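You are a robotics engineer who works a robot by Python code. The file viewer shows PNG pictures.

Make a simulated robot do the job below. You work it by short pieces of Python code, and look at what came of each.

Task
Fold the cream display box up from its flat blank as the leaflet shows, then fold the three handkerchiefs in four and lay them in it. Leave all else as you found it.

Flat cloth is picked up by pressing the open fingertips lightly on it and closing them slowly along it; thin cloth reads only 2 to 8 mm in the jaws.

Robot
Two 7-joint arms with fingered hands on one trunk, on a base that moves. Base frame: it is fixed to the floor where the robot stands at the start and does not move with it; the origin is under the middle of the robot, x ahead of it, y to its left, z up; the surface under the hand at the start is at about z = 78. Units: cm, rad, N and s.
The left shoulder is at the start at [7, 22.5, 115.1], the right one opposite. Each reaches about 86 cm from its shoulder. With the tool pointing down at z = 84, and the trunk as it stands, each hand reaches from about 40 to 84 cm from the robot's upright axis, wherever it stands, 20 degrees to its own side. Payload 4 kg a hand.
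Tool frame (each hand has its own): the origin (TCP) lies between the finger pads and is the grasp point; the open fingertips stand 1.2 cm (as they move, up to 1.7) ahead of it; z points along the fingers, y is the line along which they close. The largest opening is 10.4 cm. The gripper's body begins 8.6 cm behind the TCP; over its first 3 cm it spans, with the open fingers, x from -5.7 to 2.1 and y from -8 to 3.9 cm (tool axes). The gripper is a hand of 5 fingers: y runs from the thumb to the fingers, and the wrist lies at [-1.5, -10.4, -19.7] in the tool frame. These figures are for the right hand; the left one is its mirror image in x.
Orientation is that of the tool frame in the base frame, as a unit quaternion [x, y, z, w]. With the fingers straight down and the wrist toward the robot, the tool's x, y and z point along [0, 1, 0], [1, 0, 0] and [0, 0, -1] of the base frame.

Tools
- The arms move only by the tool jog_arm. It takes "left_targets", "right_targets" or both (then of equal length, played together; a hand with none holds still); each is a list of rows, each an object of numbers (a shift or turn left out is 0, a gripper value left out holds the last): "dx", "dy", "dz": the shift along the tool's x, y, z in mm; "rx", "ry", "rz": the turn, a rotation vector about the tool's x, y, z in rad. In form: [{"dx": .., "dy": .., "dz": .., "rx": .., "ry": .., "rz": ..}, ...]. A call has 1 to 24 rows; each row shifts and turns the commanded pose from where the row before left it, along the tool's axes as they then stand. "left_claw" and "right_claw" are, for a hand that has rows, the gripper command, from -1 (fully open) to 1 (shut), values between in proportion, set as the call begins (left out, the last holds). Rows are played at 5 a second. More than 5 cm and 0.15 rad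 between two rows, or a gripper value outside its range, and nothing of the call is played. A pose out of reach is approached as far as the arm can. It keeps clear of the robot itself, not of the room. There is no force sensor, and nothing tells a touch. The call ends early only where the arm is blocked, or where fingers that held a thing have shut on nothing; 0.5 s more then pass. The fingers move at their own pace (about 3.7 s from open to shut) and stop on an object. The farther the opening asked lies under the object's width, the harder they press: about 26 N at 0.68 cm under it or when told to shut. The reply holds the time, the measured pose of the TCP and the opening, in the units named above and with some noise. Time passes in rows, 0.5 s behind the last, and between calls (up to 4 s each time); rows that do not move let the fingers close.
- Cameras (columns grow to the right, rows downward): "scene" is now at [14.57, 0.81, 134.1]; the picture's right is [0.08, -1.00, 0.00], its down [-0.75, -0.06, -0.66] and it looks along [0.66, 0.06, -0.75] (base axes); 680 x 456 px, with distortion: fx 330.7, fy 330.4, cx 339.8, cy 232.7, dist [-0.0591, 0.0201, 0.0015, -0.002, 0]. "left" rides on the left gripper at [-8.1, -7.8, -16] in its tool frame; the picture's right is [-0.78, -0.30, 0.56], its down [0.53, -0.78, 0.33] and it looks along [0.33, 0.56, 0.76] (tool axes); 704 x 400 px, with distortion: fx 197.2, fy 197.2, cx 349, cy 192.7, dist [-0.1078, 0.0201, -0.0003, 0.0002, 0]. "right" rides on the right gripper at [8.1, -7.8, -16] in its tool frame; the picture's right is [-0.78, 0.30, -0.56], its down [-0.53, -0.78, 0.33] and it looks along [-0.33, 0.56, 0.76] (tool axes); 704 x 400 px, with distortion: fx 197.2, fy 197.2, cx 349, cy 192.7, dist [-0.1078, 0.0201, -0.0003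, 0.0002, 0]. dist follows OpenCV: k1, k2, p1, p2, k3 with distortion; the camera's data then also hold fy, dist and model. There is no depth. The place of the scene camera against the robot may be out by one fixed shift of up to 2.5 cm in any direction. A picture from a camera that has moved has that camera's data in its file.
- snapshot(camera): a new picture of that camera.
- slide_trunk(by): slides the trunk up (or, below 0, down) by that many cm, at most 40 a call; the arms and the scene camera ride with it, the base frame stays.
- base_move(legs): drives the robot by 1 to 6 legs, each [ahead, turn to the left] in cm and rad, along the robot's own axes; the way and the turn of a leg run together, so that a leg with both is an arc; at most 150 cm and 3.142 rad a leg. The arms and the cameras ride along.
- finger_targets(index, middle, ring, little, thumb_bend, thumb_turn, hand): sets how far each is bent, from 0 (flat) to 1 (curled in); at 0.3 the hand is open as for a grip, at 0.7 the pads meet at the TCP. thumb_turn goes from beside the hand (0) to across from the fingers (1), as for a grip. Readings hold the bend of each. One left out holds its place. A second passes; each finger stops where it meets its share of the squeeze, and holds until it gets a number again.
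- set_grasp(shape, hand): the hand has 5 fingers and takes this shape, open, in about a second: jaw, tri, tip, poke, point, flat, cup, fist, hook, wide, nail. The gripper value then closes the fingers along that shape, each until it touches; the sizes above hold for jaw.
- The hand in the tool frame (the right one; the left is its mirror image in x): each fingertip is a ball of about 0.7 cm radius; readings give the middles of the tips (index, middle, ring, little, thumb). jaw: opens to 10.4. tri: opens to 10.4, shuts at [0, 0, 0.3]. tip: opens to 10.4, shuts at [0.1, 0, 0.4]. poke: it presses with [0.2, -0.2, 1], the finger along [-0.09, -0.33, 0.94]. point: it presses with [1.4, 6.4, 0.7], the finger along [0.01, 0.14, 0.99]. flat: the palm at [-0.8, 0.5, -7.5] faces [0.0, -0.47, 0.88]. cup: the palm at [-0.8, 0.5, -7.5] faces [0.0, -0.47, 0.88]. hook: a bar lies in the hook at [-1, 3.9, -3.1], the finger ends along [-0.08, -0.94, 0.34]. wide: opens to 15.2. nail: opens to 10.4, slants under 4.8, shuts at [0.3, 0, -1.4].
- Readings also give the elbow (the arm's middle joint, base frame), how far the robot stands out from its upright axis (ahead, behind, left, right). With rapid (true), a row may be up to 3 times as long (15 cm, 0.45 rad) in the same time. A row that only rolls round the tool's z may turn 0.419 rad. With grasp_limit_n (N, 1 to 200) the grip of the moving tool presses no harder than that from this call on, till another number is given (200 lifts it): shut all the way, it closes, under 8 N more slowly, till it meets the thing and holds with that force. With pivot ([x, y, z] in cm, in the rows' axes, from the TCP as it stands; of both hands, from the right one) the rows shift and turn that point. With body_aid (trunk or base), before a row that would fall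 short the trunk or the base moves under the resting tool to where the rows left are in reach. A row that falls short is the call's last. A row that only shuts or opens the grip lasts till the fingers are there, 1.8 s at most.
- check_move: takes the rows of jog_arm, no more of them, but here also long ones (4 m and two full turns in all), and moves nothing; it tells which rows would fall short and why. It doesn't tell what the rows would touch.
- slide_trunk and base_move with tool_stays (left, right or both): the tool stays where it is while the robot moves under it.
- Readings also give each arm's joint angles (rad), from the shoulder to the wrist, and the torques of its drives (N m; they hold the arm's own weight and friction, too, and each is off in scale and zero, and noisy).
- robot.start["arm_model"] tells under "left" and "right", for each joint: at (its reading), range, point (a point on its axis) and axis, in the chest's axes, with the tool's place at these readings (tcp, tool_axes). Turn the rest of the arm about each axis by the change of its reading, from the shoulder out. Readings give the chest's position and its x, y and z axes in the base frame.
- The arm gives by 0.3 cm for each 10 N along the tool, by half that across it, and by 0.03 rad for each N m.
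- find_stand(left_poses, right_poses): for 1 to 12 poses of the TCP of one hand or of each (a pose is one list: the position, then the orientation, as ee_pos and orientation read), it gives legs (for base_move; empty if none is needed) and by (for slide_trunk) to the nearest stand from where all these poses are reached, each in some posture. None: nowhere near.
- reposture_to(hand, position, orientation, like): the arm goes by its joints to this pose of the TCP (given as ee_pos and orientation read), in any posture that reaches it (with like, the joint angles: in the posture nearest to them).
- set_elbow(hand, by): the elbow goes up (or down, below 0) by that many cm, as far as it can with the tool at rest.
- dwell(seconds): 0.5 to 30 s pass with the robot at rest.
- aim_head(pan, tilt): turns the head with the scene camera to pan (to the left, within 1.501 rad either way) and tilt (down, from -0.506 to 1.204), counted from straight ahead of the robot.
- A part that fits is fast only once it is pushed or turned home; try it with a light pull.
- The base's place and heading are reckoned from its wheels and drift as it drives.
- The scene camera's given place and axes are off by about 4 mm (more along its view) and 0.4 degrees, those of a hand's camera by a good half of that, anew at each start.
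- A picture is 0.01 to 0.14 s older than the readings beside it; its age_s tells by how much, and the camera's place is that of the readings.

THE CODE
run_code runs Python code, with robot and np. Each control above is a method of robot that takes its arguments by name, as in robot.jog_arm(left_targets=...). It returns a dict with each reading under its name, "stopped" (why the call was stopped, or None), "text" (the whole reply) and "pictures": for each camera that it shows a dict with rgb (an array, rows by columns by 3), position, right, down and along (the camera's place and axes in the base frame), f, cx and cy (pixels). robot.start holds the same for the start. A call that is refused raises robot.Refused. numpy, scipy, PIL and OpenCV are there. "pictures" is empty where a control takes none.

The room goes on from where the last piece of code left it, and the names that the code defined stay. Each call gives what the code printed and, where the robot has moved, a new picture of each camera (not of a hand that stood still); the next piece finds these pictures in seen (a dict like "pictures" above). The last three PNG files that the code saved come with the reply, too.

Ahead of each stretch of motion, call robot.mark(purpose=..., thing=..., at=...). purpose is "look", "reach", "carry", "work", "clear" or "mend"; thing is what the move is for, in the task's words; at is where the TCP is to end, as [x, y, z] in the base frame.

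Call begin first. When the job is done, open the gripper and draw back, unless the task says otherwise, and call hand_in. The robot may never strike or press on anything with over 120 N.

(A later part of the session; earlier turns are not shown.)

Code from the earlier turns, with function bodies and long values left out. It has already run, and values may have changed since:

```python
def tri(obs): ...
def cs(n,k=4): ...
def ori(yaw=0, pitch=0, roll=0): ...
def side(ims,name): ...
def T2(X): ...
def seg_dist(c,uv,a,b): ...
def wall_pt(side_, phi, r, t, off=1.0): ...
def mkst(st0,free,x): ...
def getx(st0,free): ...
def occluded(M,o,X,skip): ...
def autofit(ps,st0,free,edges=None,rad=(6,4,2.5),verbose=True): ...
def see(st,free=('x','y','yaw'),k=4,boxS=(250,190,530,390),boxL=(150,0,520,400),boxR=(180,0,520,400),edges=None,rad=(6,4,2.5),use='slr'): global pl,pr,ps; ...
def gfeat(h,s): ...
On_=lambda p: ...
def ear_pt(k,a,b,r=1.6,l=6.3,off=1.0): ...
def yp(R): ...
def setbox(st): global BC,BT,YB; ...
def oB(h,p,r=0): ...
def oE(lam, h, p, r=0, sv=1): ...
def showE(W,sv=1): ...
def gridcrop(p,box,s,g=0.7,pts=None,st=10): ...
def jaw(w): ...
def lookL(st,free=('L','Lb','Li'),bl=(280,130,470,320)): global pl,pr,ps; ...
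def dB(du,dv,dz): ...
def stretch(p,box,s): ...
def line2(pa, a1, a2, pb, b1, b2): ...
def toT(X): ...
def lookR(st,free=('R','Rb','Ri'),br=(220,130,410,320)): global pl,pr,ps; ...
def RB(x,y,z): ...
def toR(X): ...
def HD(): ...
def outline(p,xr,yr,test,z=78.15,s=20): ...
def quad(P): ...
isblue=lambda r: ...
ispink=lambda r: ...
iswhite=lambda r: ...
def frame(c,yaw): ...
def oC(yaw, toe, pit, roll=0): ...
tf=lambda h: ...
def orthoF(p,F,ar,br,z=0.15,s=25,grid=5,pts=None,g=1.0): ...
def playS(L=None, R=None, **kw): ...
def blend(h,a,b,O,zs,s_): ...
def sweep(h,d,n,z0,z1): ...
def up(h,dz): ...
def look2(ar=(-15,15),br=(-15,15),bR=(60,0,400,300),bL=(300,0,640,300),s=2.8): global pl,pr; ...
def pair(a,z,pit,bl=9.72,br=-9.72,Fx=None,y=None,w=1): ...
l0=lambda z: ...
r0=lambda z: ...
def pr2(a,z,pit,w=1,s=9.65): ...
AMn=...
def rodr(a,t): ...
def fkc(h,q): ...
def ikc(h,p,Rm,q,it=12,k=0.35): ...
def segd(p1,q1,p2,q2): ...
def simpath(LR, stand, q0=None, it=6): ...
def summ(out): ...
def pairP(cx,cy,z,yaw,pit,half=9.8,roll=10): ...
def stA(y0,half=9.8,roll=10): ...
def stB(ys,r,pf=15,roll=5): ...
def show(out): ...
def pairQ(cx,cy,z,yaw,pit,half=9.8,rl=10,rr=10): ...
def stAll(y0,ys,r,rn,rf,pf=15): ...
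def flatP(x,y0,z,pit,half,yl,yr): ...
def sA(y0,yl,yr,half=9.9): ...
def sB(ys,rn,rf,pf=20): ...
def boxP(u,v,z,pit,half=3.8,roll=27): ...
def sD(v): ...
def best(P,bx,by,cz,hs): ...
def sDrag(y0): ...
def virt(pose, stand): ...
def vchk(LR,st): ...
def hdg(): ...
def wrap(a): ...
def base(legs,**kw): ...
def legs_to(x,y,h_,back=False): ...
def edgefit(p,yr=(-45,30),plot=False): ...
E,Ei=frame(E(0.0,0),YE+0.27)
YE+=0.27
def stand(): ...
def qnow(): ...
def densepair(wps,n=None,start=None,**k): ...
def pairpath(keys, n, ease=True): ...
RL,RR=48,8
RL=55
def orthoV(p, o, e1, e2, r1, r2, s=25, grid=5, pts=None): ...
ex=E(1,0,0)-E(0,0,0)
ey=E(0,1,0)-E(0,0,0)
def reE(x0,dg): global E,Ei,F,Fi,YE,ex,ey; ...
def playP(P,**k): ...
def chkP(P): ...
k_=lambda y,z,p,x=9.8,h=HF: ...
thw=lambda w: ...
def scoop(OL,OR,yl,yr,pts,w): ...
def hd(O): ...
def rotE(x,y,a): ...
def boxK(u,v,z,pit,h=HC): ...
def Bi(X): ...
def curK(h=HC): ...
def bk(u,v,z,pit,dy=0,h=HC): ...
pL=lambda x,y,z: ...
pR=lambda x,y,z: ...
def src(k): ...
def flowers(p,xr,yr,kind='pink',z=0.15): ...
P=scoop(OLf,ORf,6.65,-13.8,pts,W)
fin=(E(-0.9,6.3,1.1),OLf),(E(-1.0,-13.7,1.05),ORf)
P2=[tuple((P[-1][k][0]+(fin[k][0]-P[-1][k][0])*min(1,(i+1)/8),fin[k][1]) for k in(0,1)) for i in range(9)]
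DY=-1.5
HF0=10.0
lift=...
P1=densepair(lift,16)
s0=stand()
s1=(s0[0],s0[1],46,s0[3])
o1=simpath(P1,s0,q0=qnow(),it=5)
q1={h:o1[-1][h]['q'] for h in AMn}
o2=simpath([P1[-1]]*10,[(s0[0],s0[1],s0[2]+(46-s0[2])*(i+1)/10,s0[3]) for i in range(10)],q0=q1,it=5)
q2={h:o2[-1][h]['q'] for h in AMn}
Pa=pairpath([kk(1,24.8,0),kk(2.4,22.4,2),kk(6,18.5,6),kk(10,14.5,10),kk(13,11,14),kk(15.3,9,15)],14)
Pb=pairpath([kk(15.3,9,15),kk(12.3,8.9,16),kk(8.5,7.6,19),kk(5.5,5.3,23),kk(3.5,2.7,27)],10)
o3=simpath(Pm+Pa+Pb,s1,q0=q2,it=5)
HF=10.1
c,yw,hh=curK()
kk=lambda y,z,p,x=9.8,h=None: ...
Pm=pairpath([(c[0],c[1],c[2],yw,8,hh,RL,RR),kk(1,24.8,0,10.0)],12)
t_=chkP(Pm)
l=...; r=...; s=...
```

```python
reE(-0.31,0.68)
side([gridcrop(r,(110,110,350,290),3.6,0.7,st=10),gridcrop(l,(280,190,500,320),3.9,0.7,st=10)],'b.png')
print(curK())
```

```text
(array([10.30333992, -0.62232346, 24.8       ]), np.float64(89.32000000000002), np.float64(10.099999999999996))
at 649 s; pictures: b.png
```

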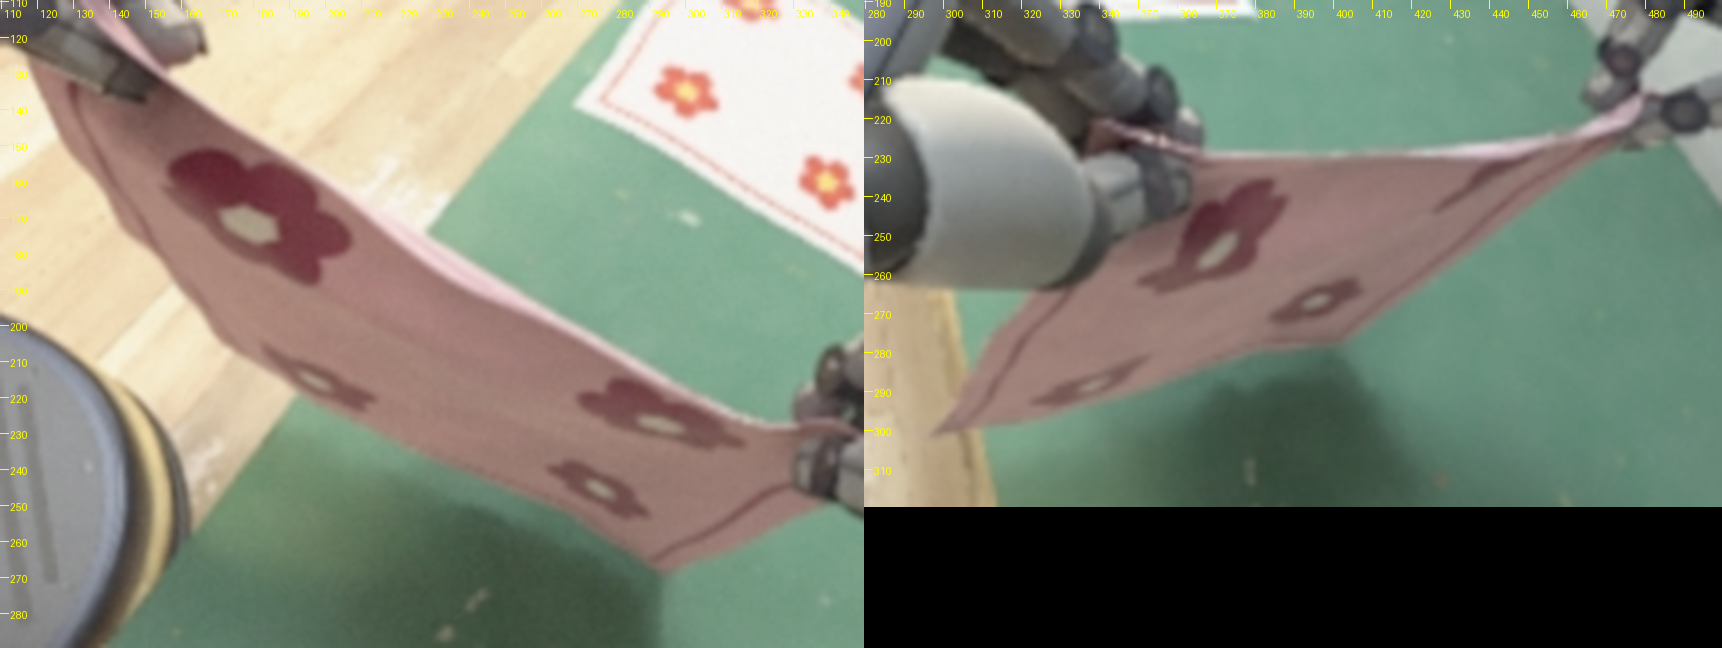

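```python
fr=lambda x,y:(110+x/3.6-.5,110+y/3.6-.5); fl=lambda x,y:(280+(x-864)/3.9-.5,190+y/3.9-.5)
for nm,a,b in [('far low corner',(665,575),(1345,345)),('near low corner',(216,338),(926,437)),('near low flower',(314,380),(1093,386)),('far low flower',(601,490),(1317,301)),('near up flower',(248,223),(1219,250))]:
    X,e=tri([(r,fr(*a)),(l,fl(*b))]); print(nm,Ei(X).round(2),e)
```

```text
far low corner [21.14 -2.75  1.07] [array([-0.2,  0.3]), array([-0.1, -0.3])]
near low corner [-3.18 -2.05  4.01] [array([-0.1,  0.2]), array([-0. , -0.2])]
near low flower [ 3.08 -2.53  8.47] [array([ 0.1, -0.1]), array([0. , 0.1])]
far low flower [15.81 -1.34  7.58] [array([ 0. , -0.1]), array([0. , 0.1])]
near up flower [ 3.44 -2.03 21.19] [array([ 0., -0.]), array([0., 0.])]
at 649 s; pictures: none, as the robot has not moved
```

```python
ez=np.array([0,0,1.])
def offR(P,o0,o1,o2=None):
    n=len(P); t=(np.arange(n)+1)/n
    O=np.array([o0,o1,o1 if o2 is None else o2],float); out=[]
    for p,s_ in zip(P,t):
        o=[np.interp(s_,[0,0.25 if o2 is not None else 1,1.0001],O[:,i]) for i in(0,1)]
        out.append((p[0],(p[1][0]+o[0]*ey+o[1]*ez,p[1][1])))
    return out
c,yw,hh=curK(); CX=9.9
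Pa=pairpath([(c[0],c[1],c[2],yw,0,hh,RL,RR),kk(2.4,22.4,2,CX),kk(6,18.5,6,CX),kk(10,14.5,10,CX),kk(13,11,14,CX),kk(15.2,9,15,CX)],16)
Pa=offR(Pa,(0,0),(0,0.9),(0.3,0.8))
t_=chkP(Pa); print(t_,summ(simpath(Pa,stand(),q0=qnow(),it=5)))
if t_.startswith('every'):
    robot.mark(purpose='work',thing='pink handkerchief',at=[float(x) for x in Pa[-1][1][0]])
    playP(Pa)
    s=cs('scene',4);l=cs('left',4);r=cs('right',4)
    side([orthoF(p,E,(-6,25),(-8,16),s=24,grid=2,z=0.1) for p in(s,l,r)],'a.png')
```

```text
every row is in reach {'err': np.float64(0.0), 'mg': np.float64(0.23), 'arm': np.float64(25.0), 'trunk': np.float64(28.9), 'tab': np.float64(17.2)}
left pos [20.69 52.92 87.02] err [ 0.01 -0.02  0.02] rot err [-0.004  0.005 -0.001] w 0.0 tri bend [0.7, 0.72, 1.0, 1.0, 0.7, 1.0]
   q [0.887, 0.202, -1.58, 1.534, -0.4, -1.361, 2.644] tq [14.32, -2.24, 6.35, 4.29, -1.01, -0.08, 0.09] elbow [-22.5, 48.6, 100.3]
right pos [40.57 56.53 87.9 ] err [ 0.01 -0.    0.1 ] rot err [-0.002 -0.001 -0.   ] w 0.0 tri bend [0.7, 0.71, 1.0, 1.0, 0.69, 1.0]
   q [1.059, 0.293, -0.431, 0.522, 1.347, -1.065, -1.03] tq [24.64, 3.63, 1.66, 5.86, 0.63, 0.38, -0.16] elbow [27.6, 18.3, 107.0]
at 654 s; pictures: scene, right, left, a.png
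```

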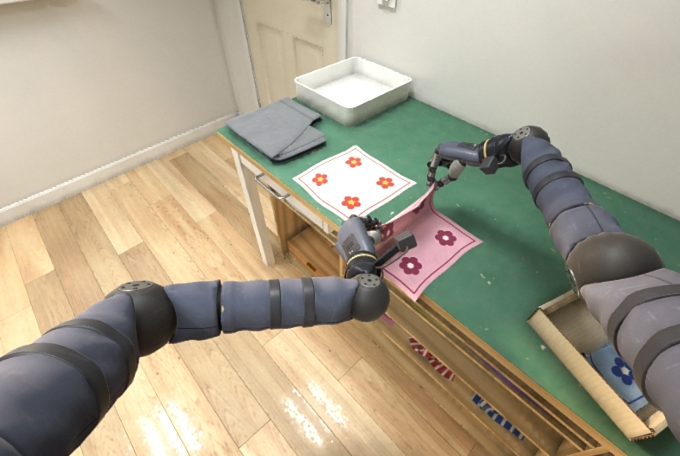

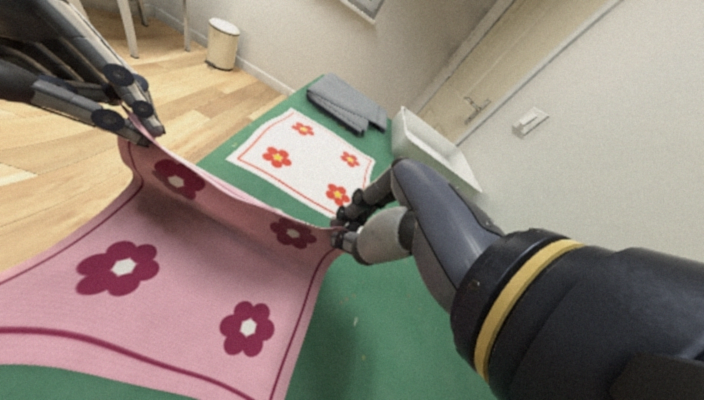

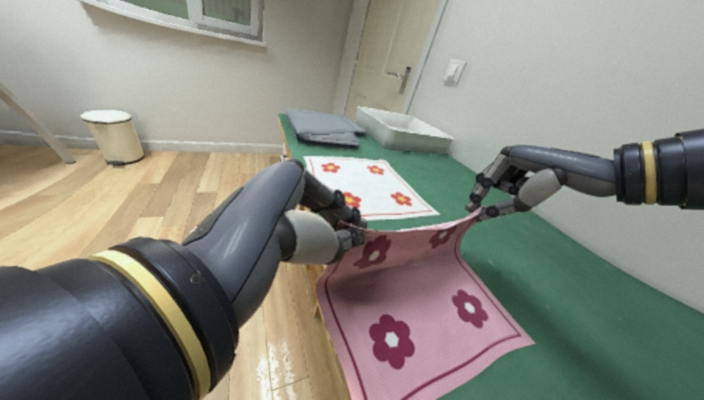

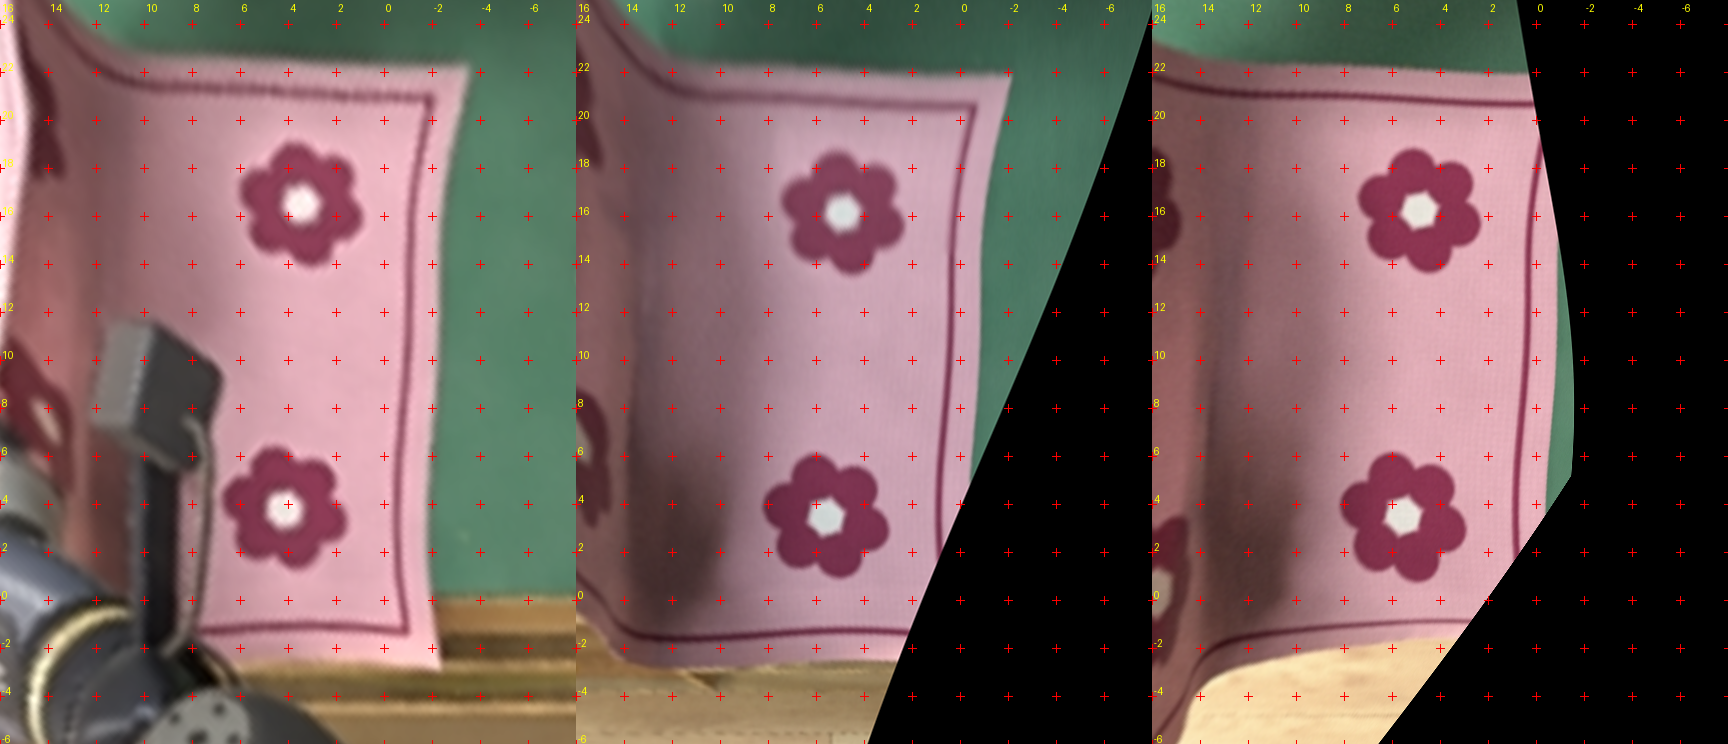

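```python
Pb=pairpath([kk(15.2,9,15,CX),kk(12.5,8.9,16,9.85),kk(9.2,7.5,19,9.75,10.05),kk(6.6,5.2,23,9.65,10.0),kk(5.0,2.8,27,9.6,10.0)],11)
n=len(Pb); Pb=[(p[0],(p[1][0]+np.interp((i+1)/n,[0,.6,1],[0.3,-1.4,-2.1])*ey+np.interp((i+1)/n,[0,.6,1],[0.8,0.3,0])*ez,p[1][1])) for i,p in enumerate(Pb)]
t_=chkP(Pb); print(t_,summ(simpath(Pb,stand(),q0=qnow(),it=5)))
if t_.startswith('every'):
    robot.mark(purpose='work',thing='pink handkerchief',at=[float(x) for x in Pb[-1][1][0]])
    playP(Pb)
    s=cs('scene',4);l=cs('left',4);r=cs('right',4)
    side([orthoF(p,E,(-6,25),(-8,16),s=24,grid=2,z=0.1) for p in(s,l,r)],'a.png')
    side([gridcrop(r,(60,60,400,340),2.6,0.9,st=20),gridcrop(l,(260,150,560,330),2.8,0.8,st=20)],'b.png')
```

```text
every row is in reach {'err': np.float64(0.03), 'mg': np.float64(0.36), 'arm': np.float64(29.6), 'trunk': np.float64(28.0), 'tab': np.float64(15.3)}
left pos [22.13 42.83 80.79] err [-0.02 -0.01 -0.01] rot err [-0.005  0.001 -0.   ] w 0.0 tri bend [0.7, 0.72, 1.0, 1.0, 0.7, 1.0]
   q [0.672, -0.045, -1.686, 1.258, -0.744, -1.494, 2.67] tq [11.6, -5.66, 4.48, 5.2, -0.96, -0.29, 0.12] elbow [-18.6, 39.8, 95.1]
right pos [42.18 44.04 80.9 ] err [-0.05  0.01  0.1 ] rot err [-0.003 -0.002  0.   ] w 0.0 tri bend [0.7, 0.71, 1.0, 1.0, 0.69, 1.0]
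   q [0.588, 0.496, -0.175, 0.897, 1.614, -1.08, -1.281] tq [19.12, 9.09, 2.72, 5.69, 0.79, 0.32, -0.13] elbow [27.0, 5.7, 97.8]
at 659 s; pictures: scene, right, left, a.png, b.png
```

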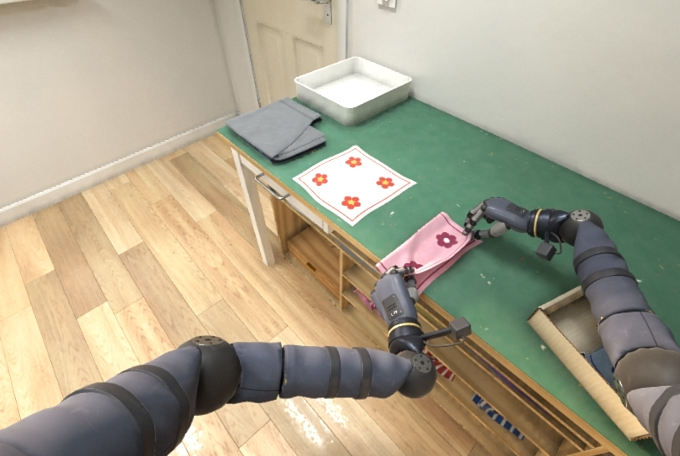

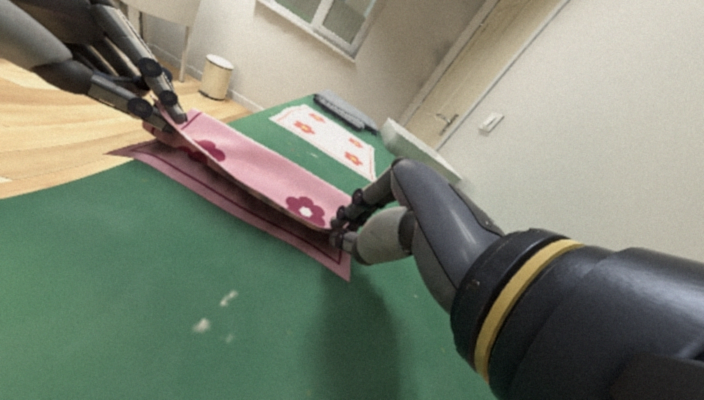

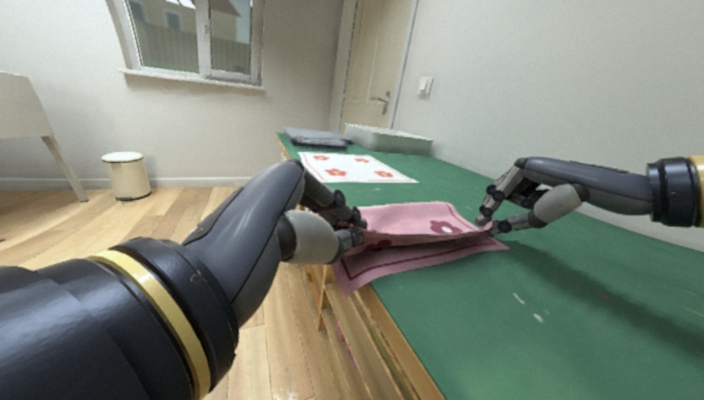

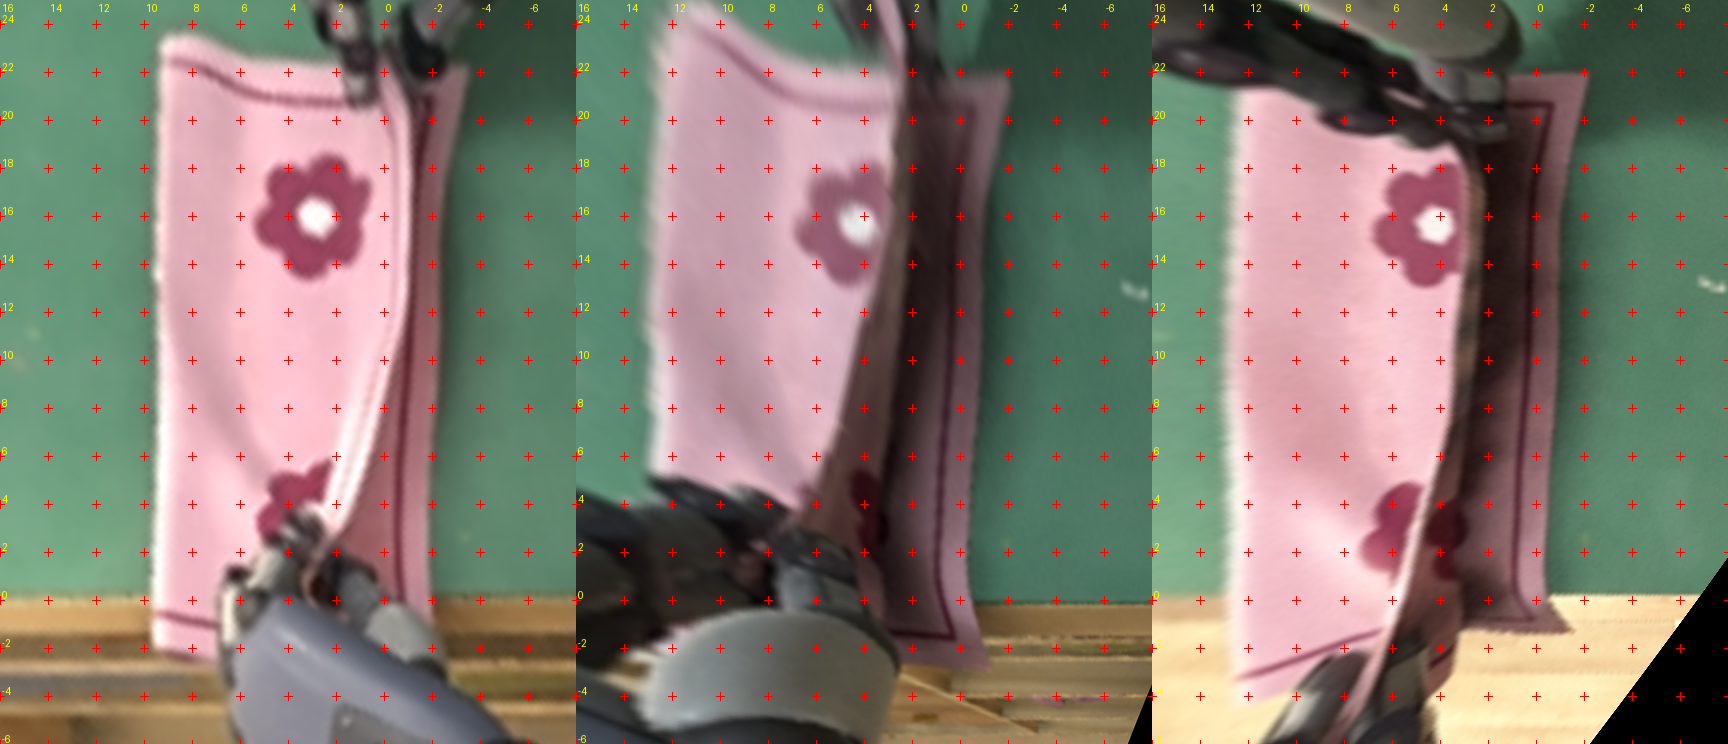

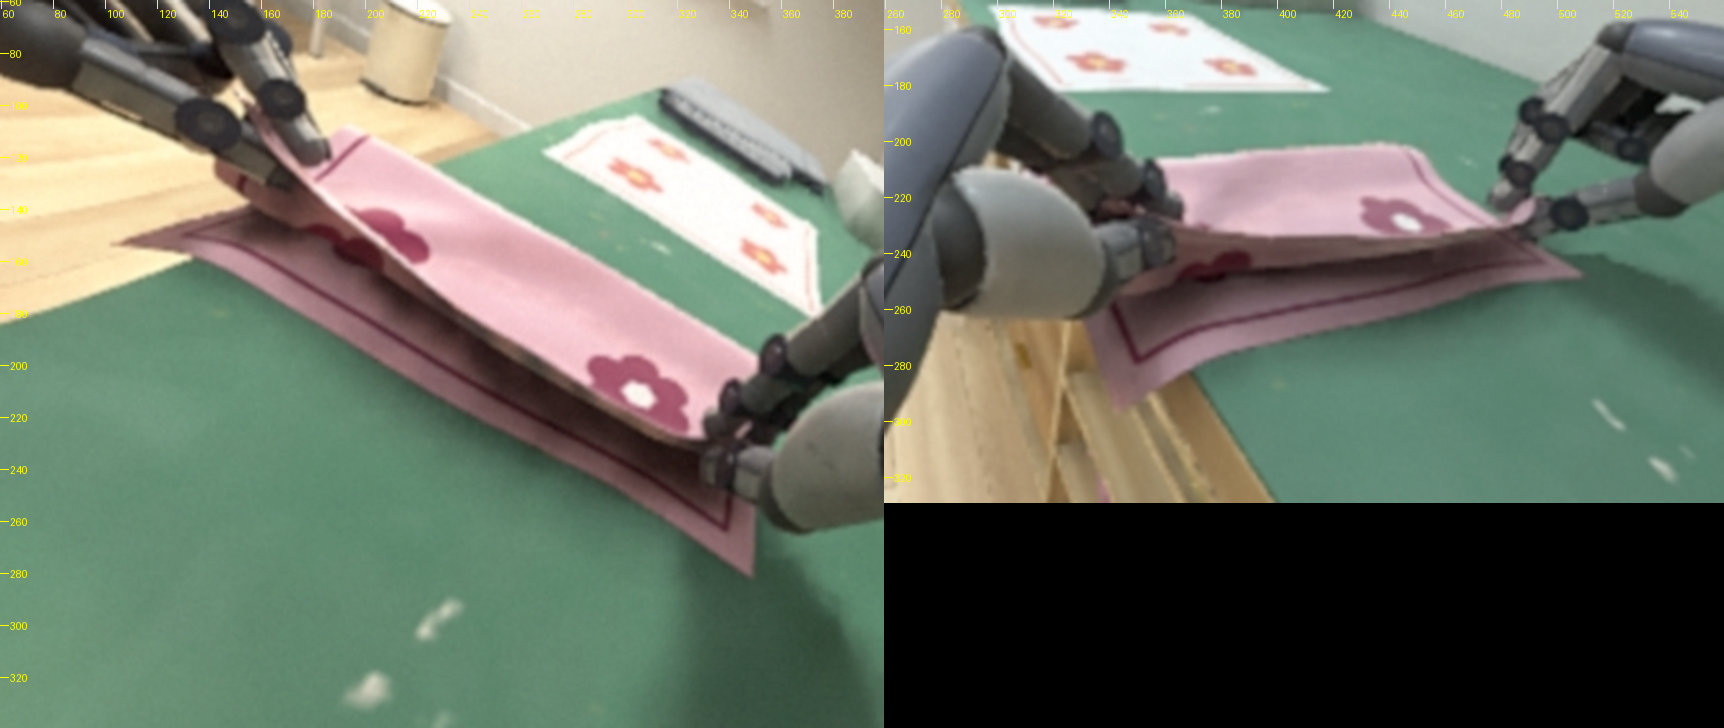

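```python
def kR(y,z,p,x,h,oy,oz=0):
    a,b=pairQ(*kk(y,z,p,x,h)); return (a,(b[0]+oy*ey+oz*ez,b[1]))
P5=[kR(4.6,2.65,28,9.6,10,-2.05),kR(4.2,2.45,29,9.6,10,-1.95),kR(3.9,2.3,30,9.65,10,-1.8)]
P6=[kR(3.8-0.15*i,2.3+0.1*i,30,9.65,10,-1.8+0.04*i) for i in range(4)]
l_,r_=P6[-1]
P7=densepair([((E(-1.4,-0.7,3.1),l_[1]),(E(19.6,-2.5,3.1),r_[1])),((E(-6,-1,6),ori(YE+80,25,-55)),(E(17,-6,9),ori(YE+80,20,8)))],7,start=P6[-1])
t_=chkP(P5+P6+P7); print(t_)
if t_.startswith('every'):
    playP(P5,quiet=True)
    robot.mark(purpose='clear',thing='pink handkerchief',at=[float(x) for x in E(17,-6,9)])
    playP(P6+P7,lc=1-3.2/5.2,rc=1-3.2/5.2)
    s=cs('scene',4);l=cs('left',4);r=cs('right',4)
    side([orthoF(p,E,(-6,25),(-8,16),s=24,grid=2,z=0.1) for p in(s,l,r)],'a.png')
```

```text
every row is in reach
left pos [17.31 37.43 84.03] err [-0.05 -0.06  0.03] rot err [ 0.002  0.002 -0.002] w 3.38 tri bend [0.58, 0.58, 0.95, 0.96, 0.56, 1.0]
   q [0.546, 0.148, -1.616, 1.663, -0.878, -1.435, 2.47] tq [9.38, -4.92, 4.43, 5.8, -1.1, -0.03, 0.15] elbow [-25.7, 40.7, 92.7]
right pos [40.81 36.26 87.03] err [-0.06 -0.05  0.03] rot err [0.003 0.002 0.   ] w 3.13 tri bend [0.57, 0.58, 0.95, 0.96, 0.58, 1.0]
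   q [0.284, 0.766, -0.138, 1.513, 1.475, -0.949, -0.686] tq [14.37, 11.61, 5.64, 4.12, 0.65, 0.67, -0.21] elbow [27.8, -6.0, 98.5]
at 663 s; pictures: scene, right, left, a.png
```

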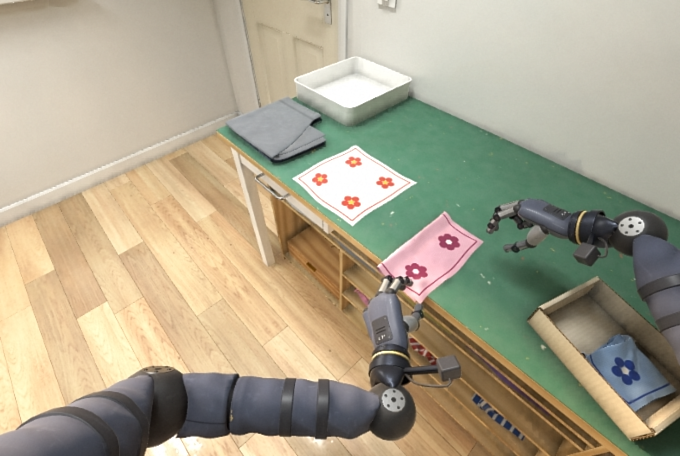

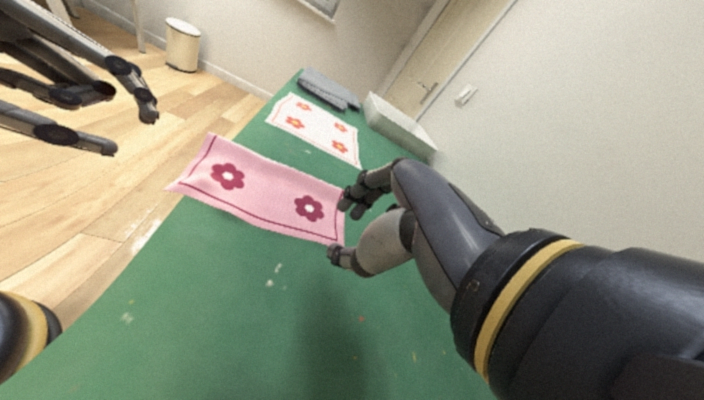

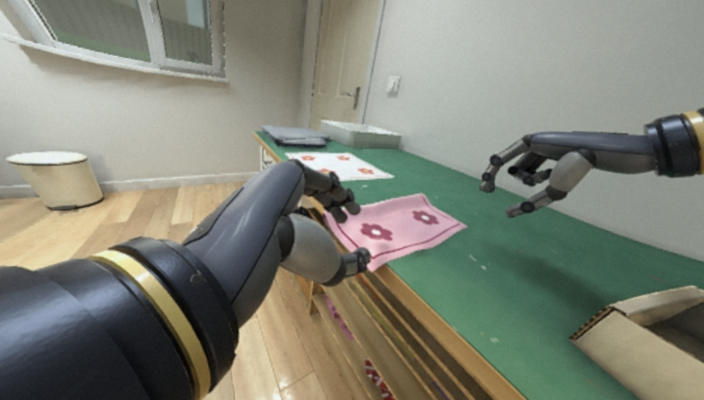

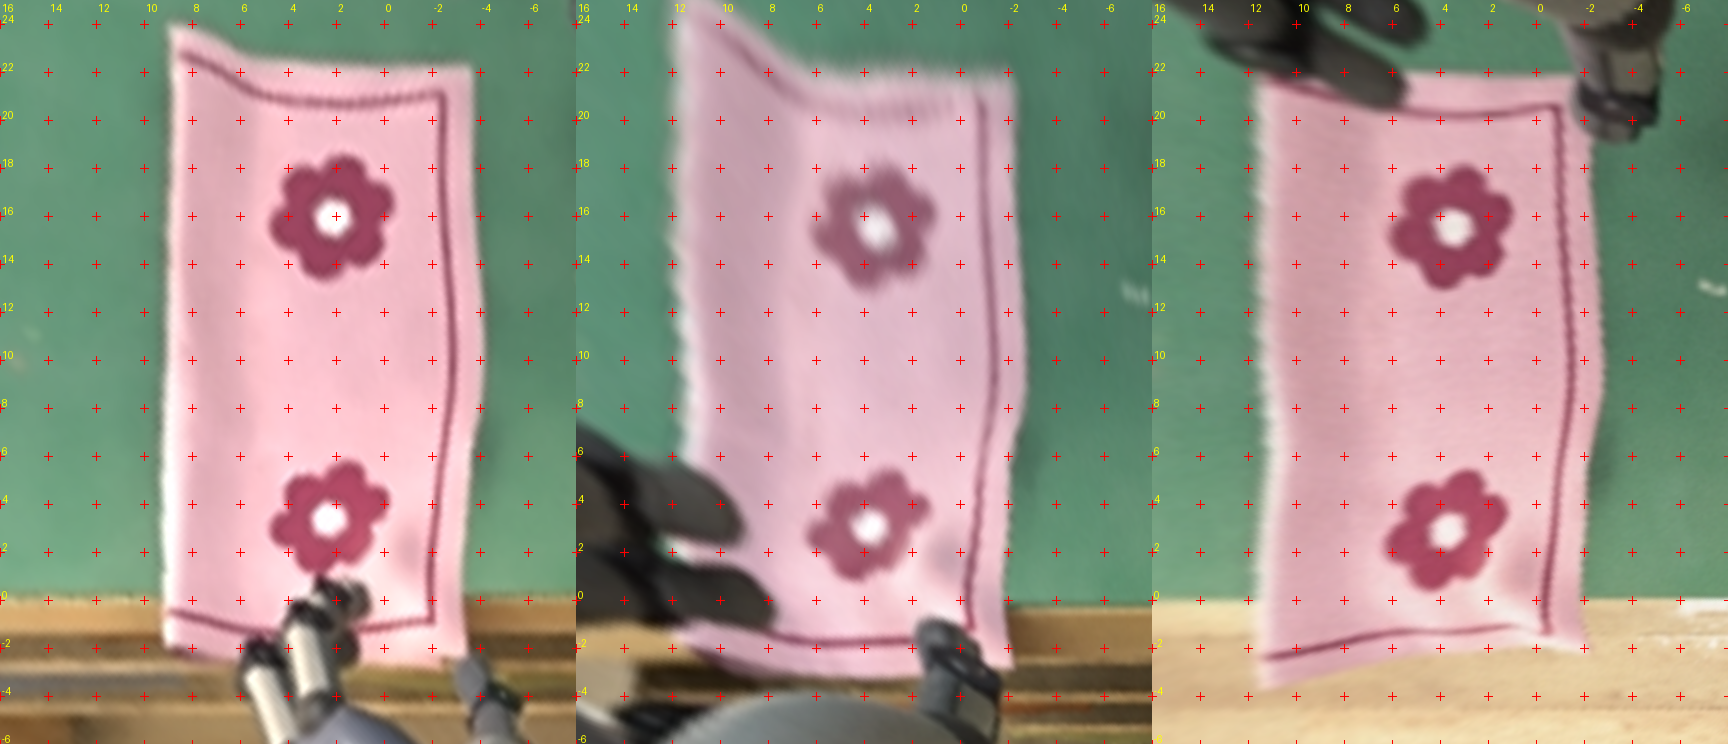

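```python
OLc=ori(YE-24,55,0);ORc=ori(YE+32,55,0)
wps=[((E(-8,6,7),ori(YE+35,40,-35)),(E(10,-6.5,10),ori(YE+66,25,5))),((E(-8.5,10.5,4),ori(YE-5,50,-10)),(E(-3,-5.5,8),ori(YE+45,40,0))),((E(-7,10.8,0),OLc),(E(-6.8,-2.3,0),ORc))]
P=densepair(wps); t_=chkP(P); print(len(P),t_,summ(simpath(P,stand(),q0=qnow(),it=5)))
if t_.startswith('every'):
    robot.mark(purpose='reach',thing='pink handkerchief',at=[float(x) for x in E(-1.1,1.2,1.0)])
    playP(P,lc=1-5.0/5.2,rc=1-5.0/5.2)
    print(tf('left'),tf('right'))
    s=cs('scene',4);l=cs('left',4);r=cs('right',4)
    side([gridcrop(r,(200,100,420,320),4,0.8,st=10),gridcrop(l,(280,100,500,320),4,0.7,st=10)],'b.png')
```

```text
16 every row is in reach {'err': np.float64(0.29), 'mg': np.float64(0.24), 'arm': np.float64(30.7), 'trunk': np.float64(24.0), 'tab': np.float64(13.1)}
left pos [14.4  49.03 78.07] err [-0.05  0.07  0.07] rot err [ 0.    -0.006  0.001] w 4.97 tri bend [0.51, 0.51, 0.95, 0.96, 0.5, 1.0]
   q [0.363, 0.222, -0.585, 1.065, -0.881, 0.888, 1.162] tq [11.88, -0.13, 3.16, 7.14, 0.89, 0.43, 0.18] elbow [-30.7, 39.3, 91.2]
right pos [16.69 36.08 78.13] err [-0.09  0.01  0.13] rot err [ 0.002 -0.006  0.   ] w 4.78 tri bend [0.5, 0.51, 0.95, 0.96, 0.52, 1.0]
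   q [-0.262, 0.215, -0.703, 1.7, -1.765, -1.005, 1.843] tq [3.64, 0.08, -0.46, 6.51, -1.09, -0.08, -0.22] elbow [5.1, -9.4, 89.2]
[[ -5.44   9.21   2.46]
 [ -4.66  10.81   2.46]
 [-10.61  15.17   2.65]
 [-10.66  16.57   2.98]
 [ -8.53  11.53  -2.75]] [[-5.6  -0.33  2.5 ]
 [-4.61 -1.89  2.47]
 [-9.68 -6.95  2.75]
 [-9.68 -8.35  3.02]
 [-8.28 -3.17 -2.73]]
at 669 s; pictures: scene, right, left, b.png
```

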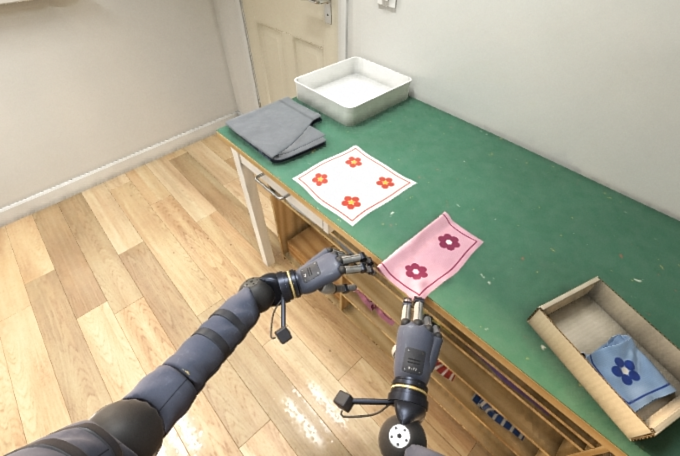

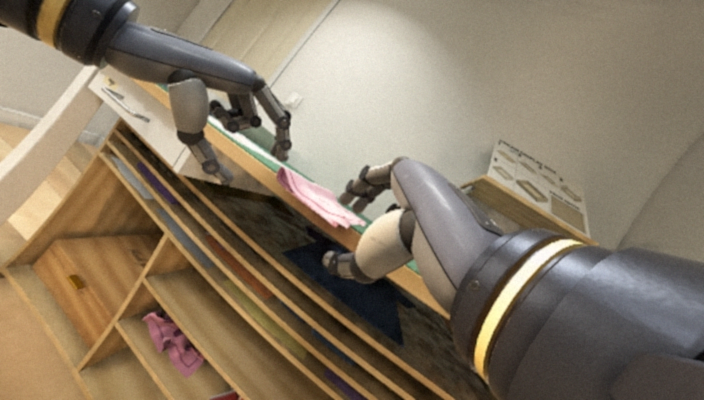

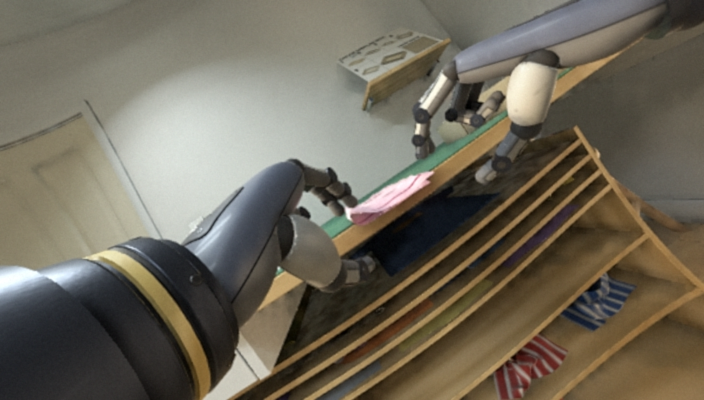

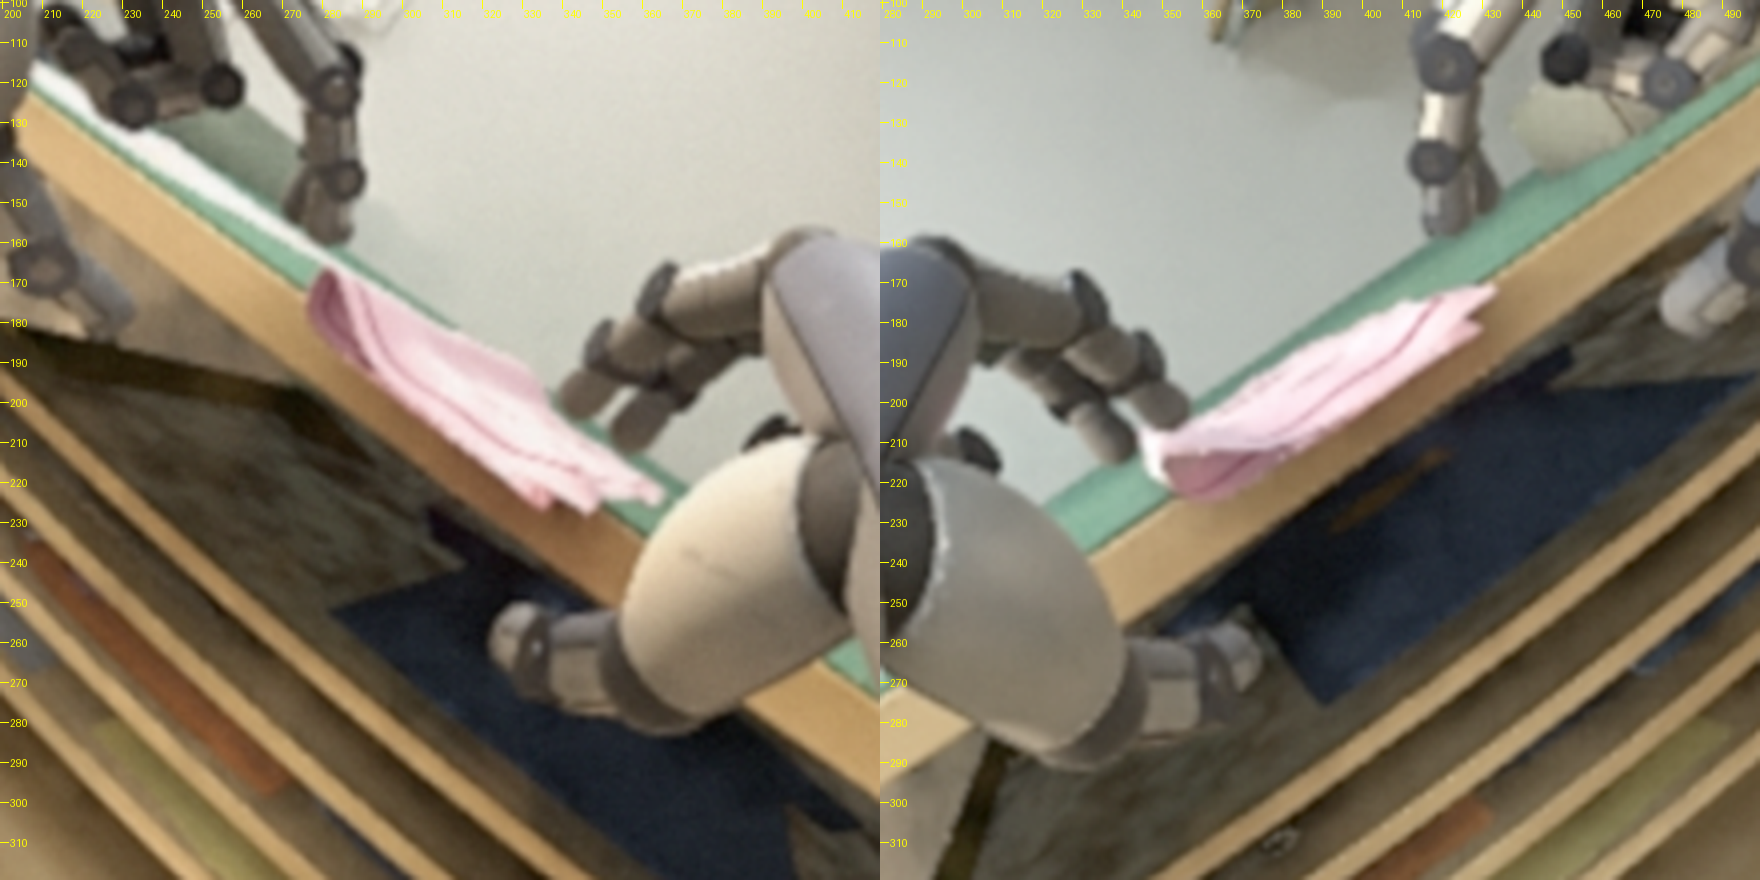

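```python
fr=lambda x,y:(200+x/4-.5,100+y/4-.5); fl=lambda x,y:(280+(x-880)/4-.5,100+y/4-.5)
for nm,a,b in [('top corner',(588,514),(1498,288)),('low corner',(545,510),(1483,328)),('fold outer',(308,300),(1166,470)),('fold top',(328,268),(1168,450)),('fold low',(320,335),(1190,500))]:
    X,e=tri([(r,fr(*a)),(l,fl(*b))]); print(nm,Ei(X).round(2),e)
```

```text
top corner [-2.55 -1.83 -0.41] [array([ 0.2, -0.3]), array([0.2, 0.2])]
low corner [-2.54 -0.66 -1.12] [array([ 0., -0.]), array([ 0., -0.])]
fold outer [-2.83  9.98  0.39] [array([ 2.1, -3.2]), array([2.7, 3.5])]
fold top [-3.42  9.65  1.28] [array([ 0.5, -0.7]), array([0.5, 0.8])]
fold low [-1.08  9.88 -0.78] [array([ 1.3, -1.8]), array([1.5, 2. ])]
at 669 s; pictures: none, as the robot has not moved
```

```python
W=4.9
pts=[(-7.4,-2.75),(-5.6,-2.75),(-3.7,-2.6),(-2.4,-2.3),(-1.9,-1.8),(-1.8,-1.3)]
P=scoop(OLc,ORc,8.2,1.15,pts,W)
fin=(E(-1.0,8.1,1.05),OLc),(E(-0.95,1.3,1.05),ORc)
P2=[tuple((P[-1][k][0]+(fin[k][0]-P[-1][k][0])*min(1,(i+1)/9),fin[k][1]) for k in(0,1)) for i in range(10)]
t_=chkP(P+P2);print(t_)
if t_.startswith('every'):
    playP(P,quiet=True)
    print(tf('left'),tf('right'))
    l=cs('left',1);r=cs('right',1)
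    side([gridcrop(r,(220,120,420,300),4.2,0.8,st=20),gridcrop(l,(280,120,480,300),4.2,0.7,st=20)],'a.png')
    playP(P2,lc=1,rc=1)
    print(tf('left'),tf('right'))
    l=cs('left',3);r=cs('right',3)
    side([gridcrop(r,(220,120,420,300),4.2,0.8,st=20),gridcrop(l,(280,120,480,300),4.2,0.7,st=20)],'b.png')
```

```text
every row is in reach
[[ 1.2   5.91  3.87]
 [ 1.98  7.51  3.85]
 [-3.97 11.86  4.07]
 [-4.02 13.26  4.41]
 [-1.92  8.22 -1.33]] [[ 0.81  3.97  3.84]
 [ 1.81  2.41  3.81]
 [-3.26 -2.66  4.1 ]
 [-3.25 -4.06  4.37]
 [-1.88  1.14 -1.37]]
left pos [20.81 47.33 79.15] err [0.   0.05 0.1 ] rot err [-0.    -0.003  0.003] w 0.0 tri bend [0.69, 0.7, 0.95, 0.97, 0.7, 1.0]
   q [0.457, 0.091, -0.63, 0.948, -0.902, 0.822, 1.15] tq [12.3, -1.31, 3.22, 6.33, 0.63, 0.21, 0.1] elbow [-25.4, 39.3, 92.1]
right pos [21.92 40.6  79.14] err [-0.05  0.02  0.09] rot err [ 0.001 -0.003  0.001] w 0.0 tri bend [0.67, 0.69, 0.96, 0.98, 0.7, 1.0]
   q [-0.098, 0.239, -0.681, 1.642, -1.607, -0.953, 1.787] tq [6.67, 0.89, -0.09, 5.76, -0.9, -0.07, -0.13] elbow [8.7, -5.4, 88.6]
[[-1.03  7.07  1.22]
 [-0.02  8.67  1.18]
 [-4.61 12.47  3.78]
 [-4.71 13.73  4.09]
 [-1.26  8.36 -0.07]] [[-0.99  2.57  1.19]
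 [ 0.16  1.07  1.31]
 [-4.14 -3.54  3.88]
 [-3.97 -4.68  4.23]
 [-0.96  1.33  0.5 ]]
at 673 s; pictures: scene, right, left, a.png, b.png
```

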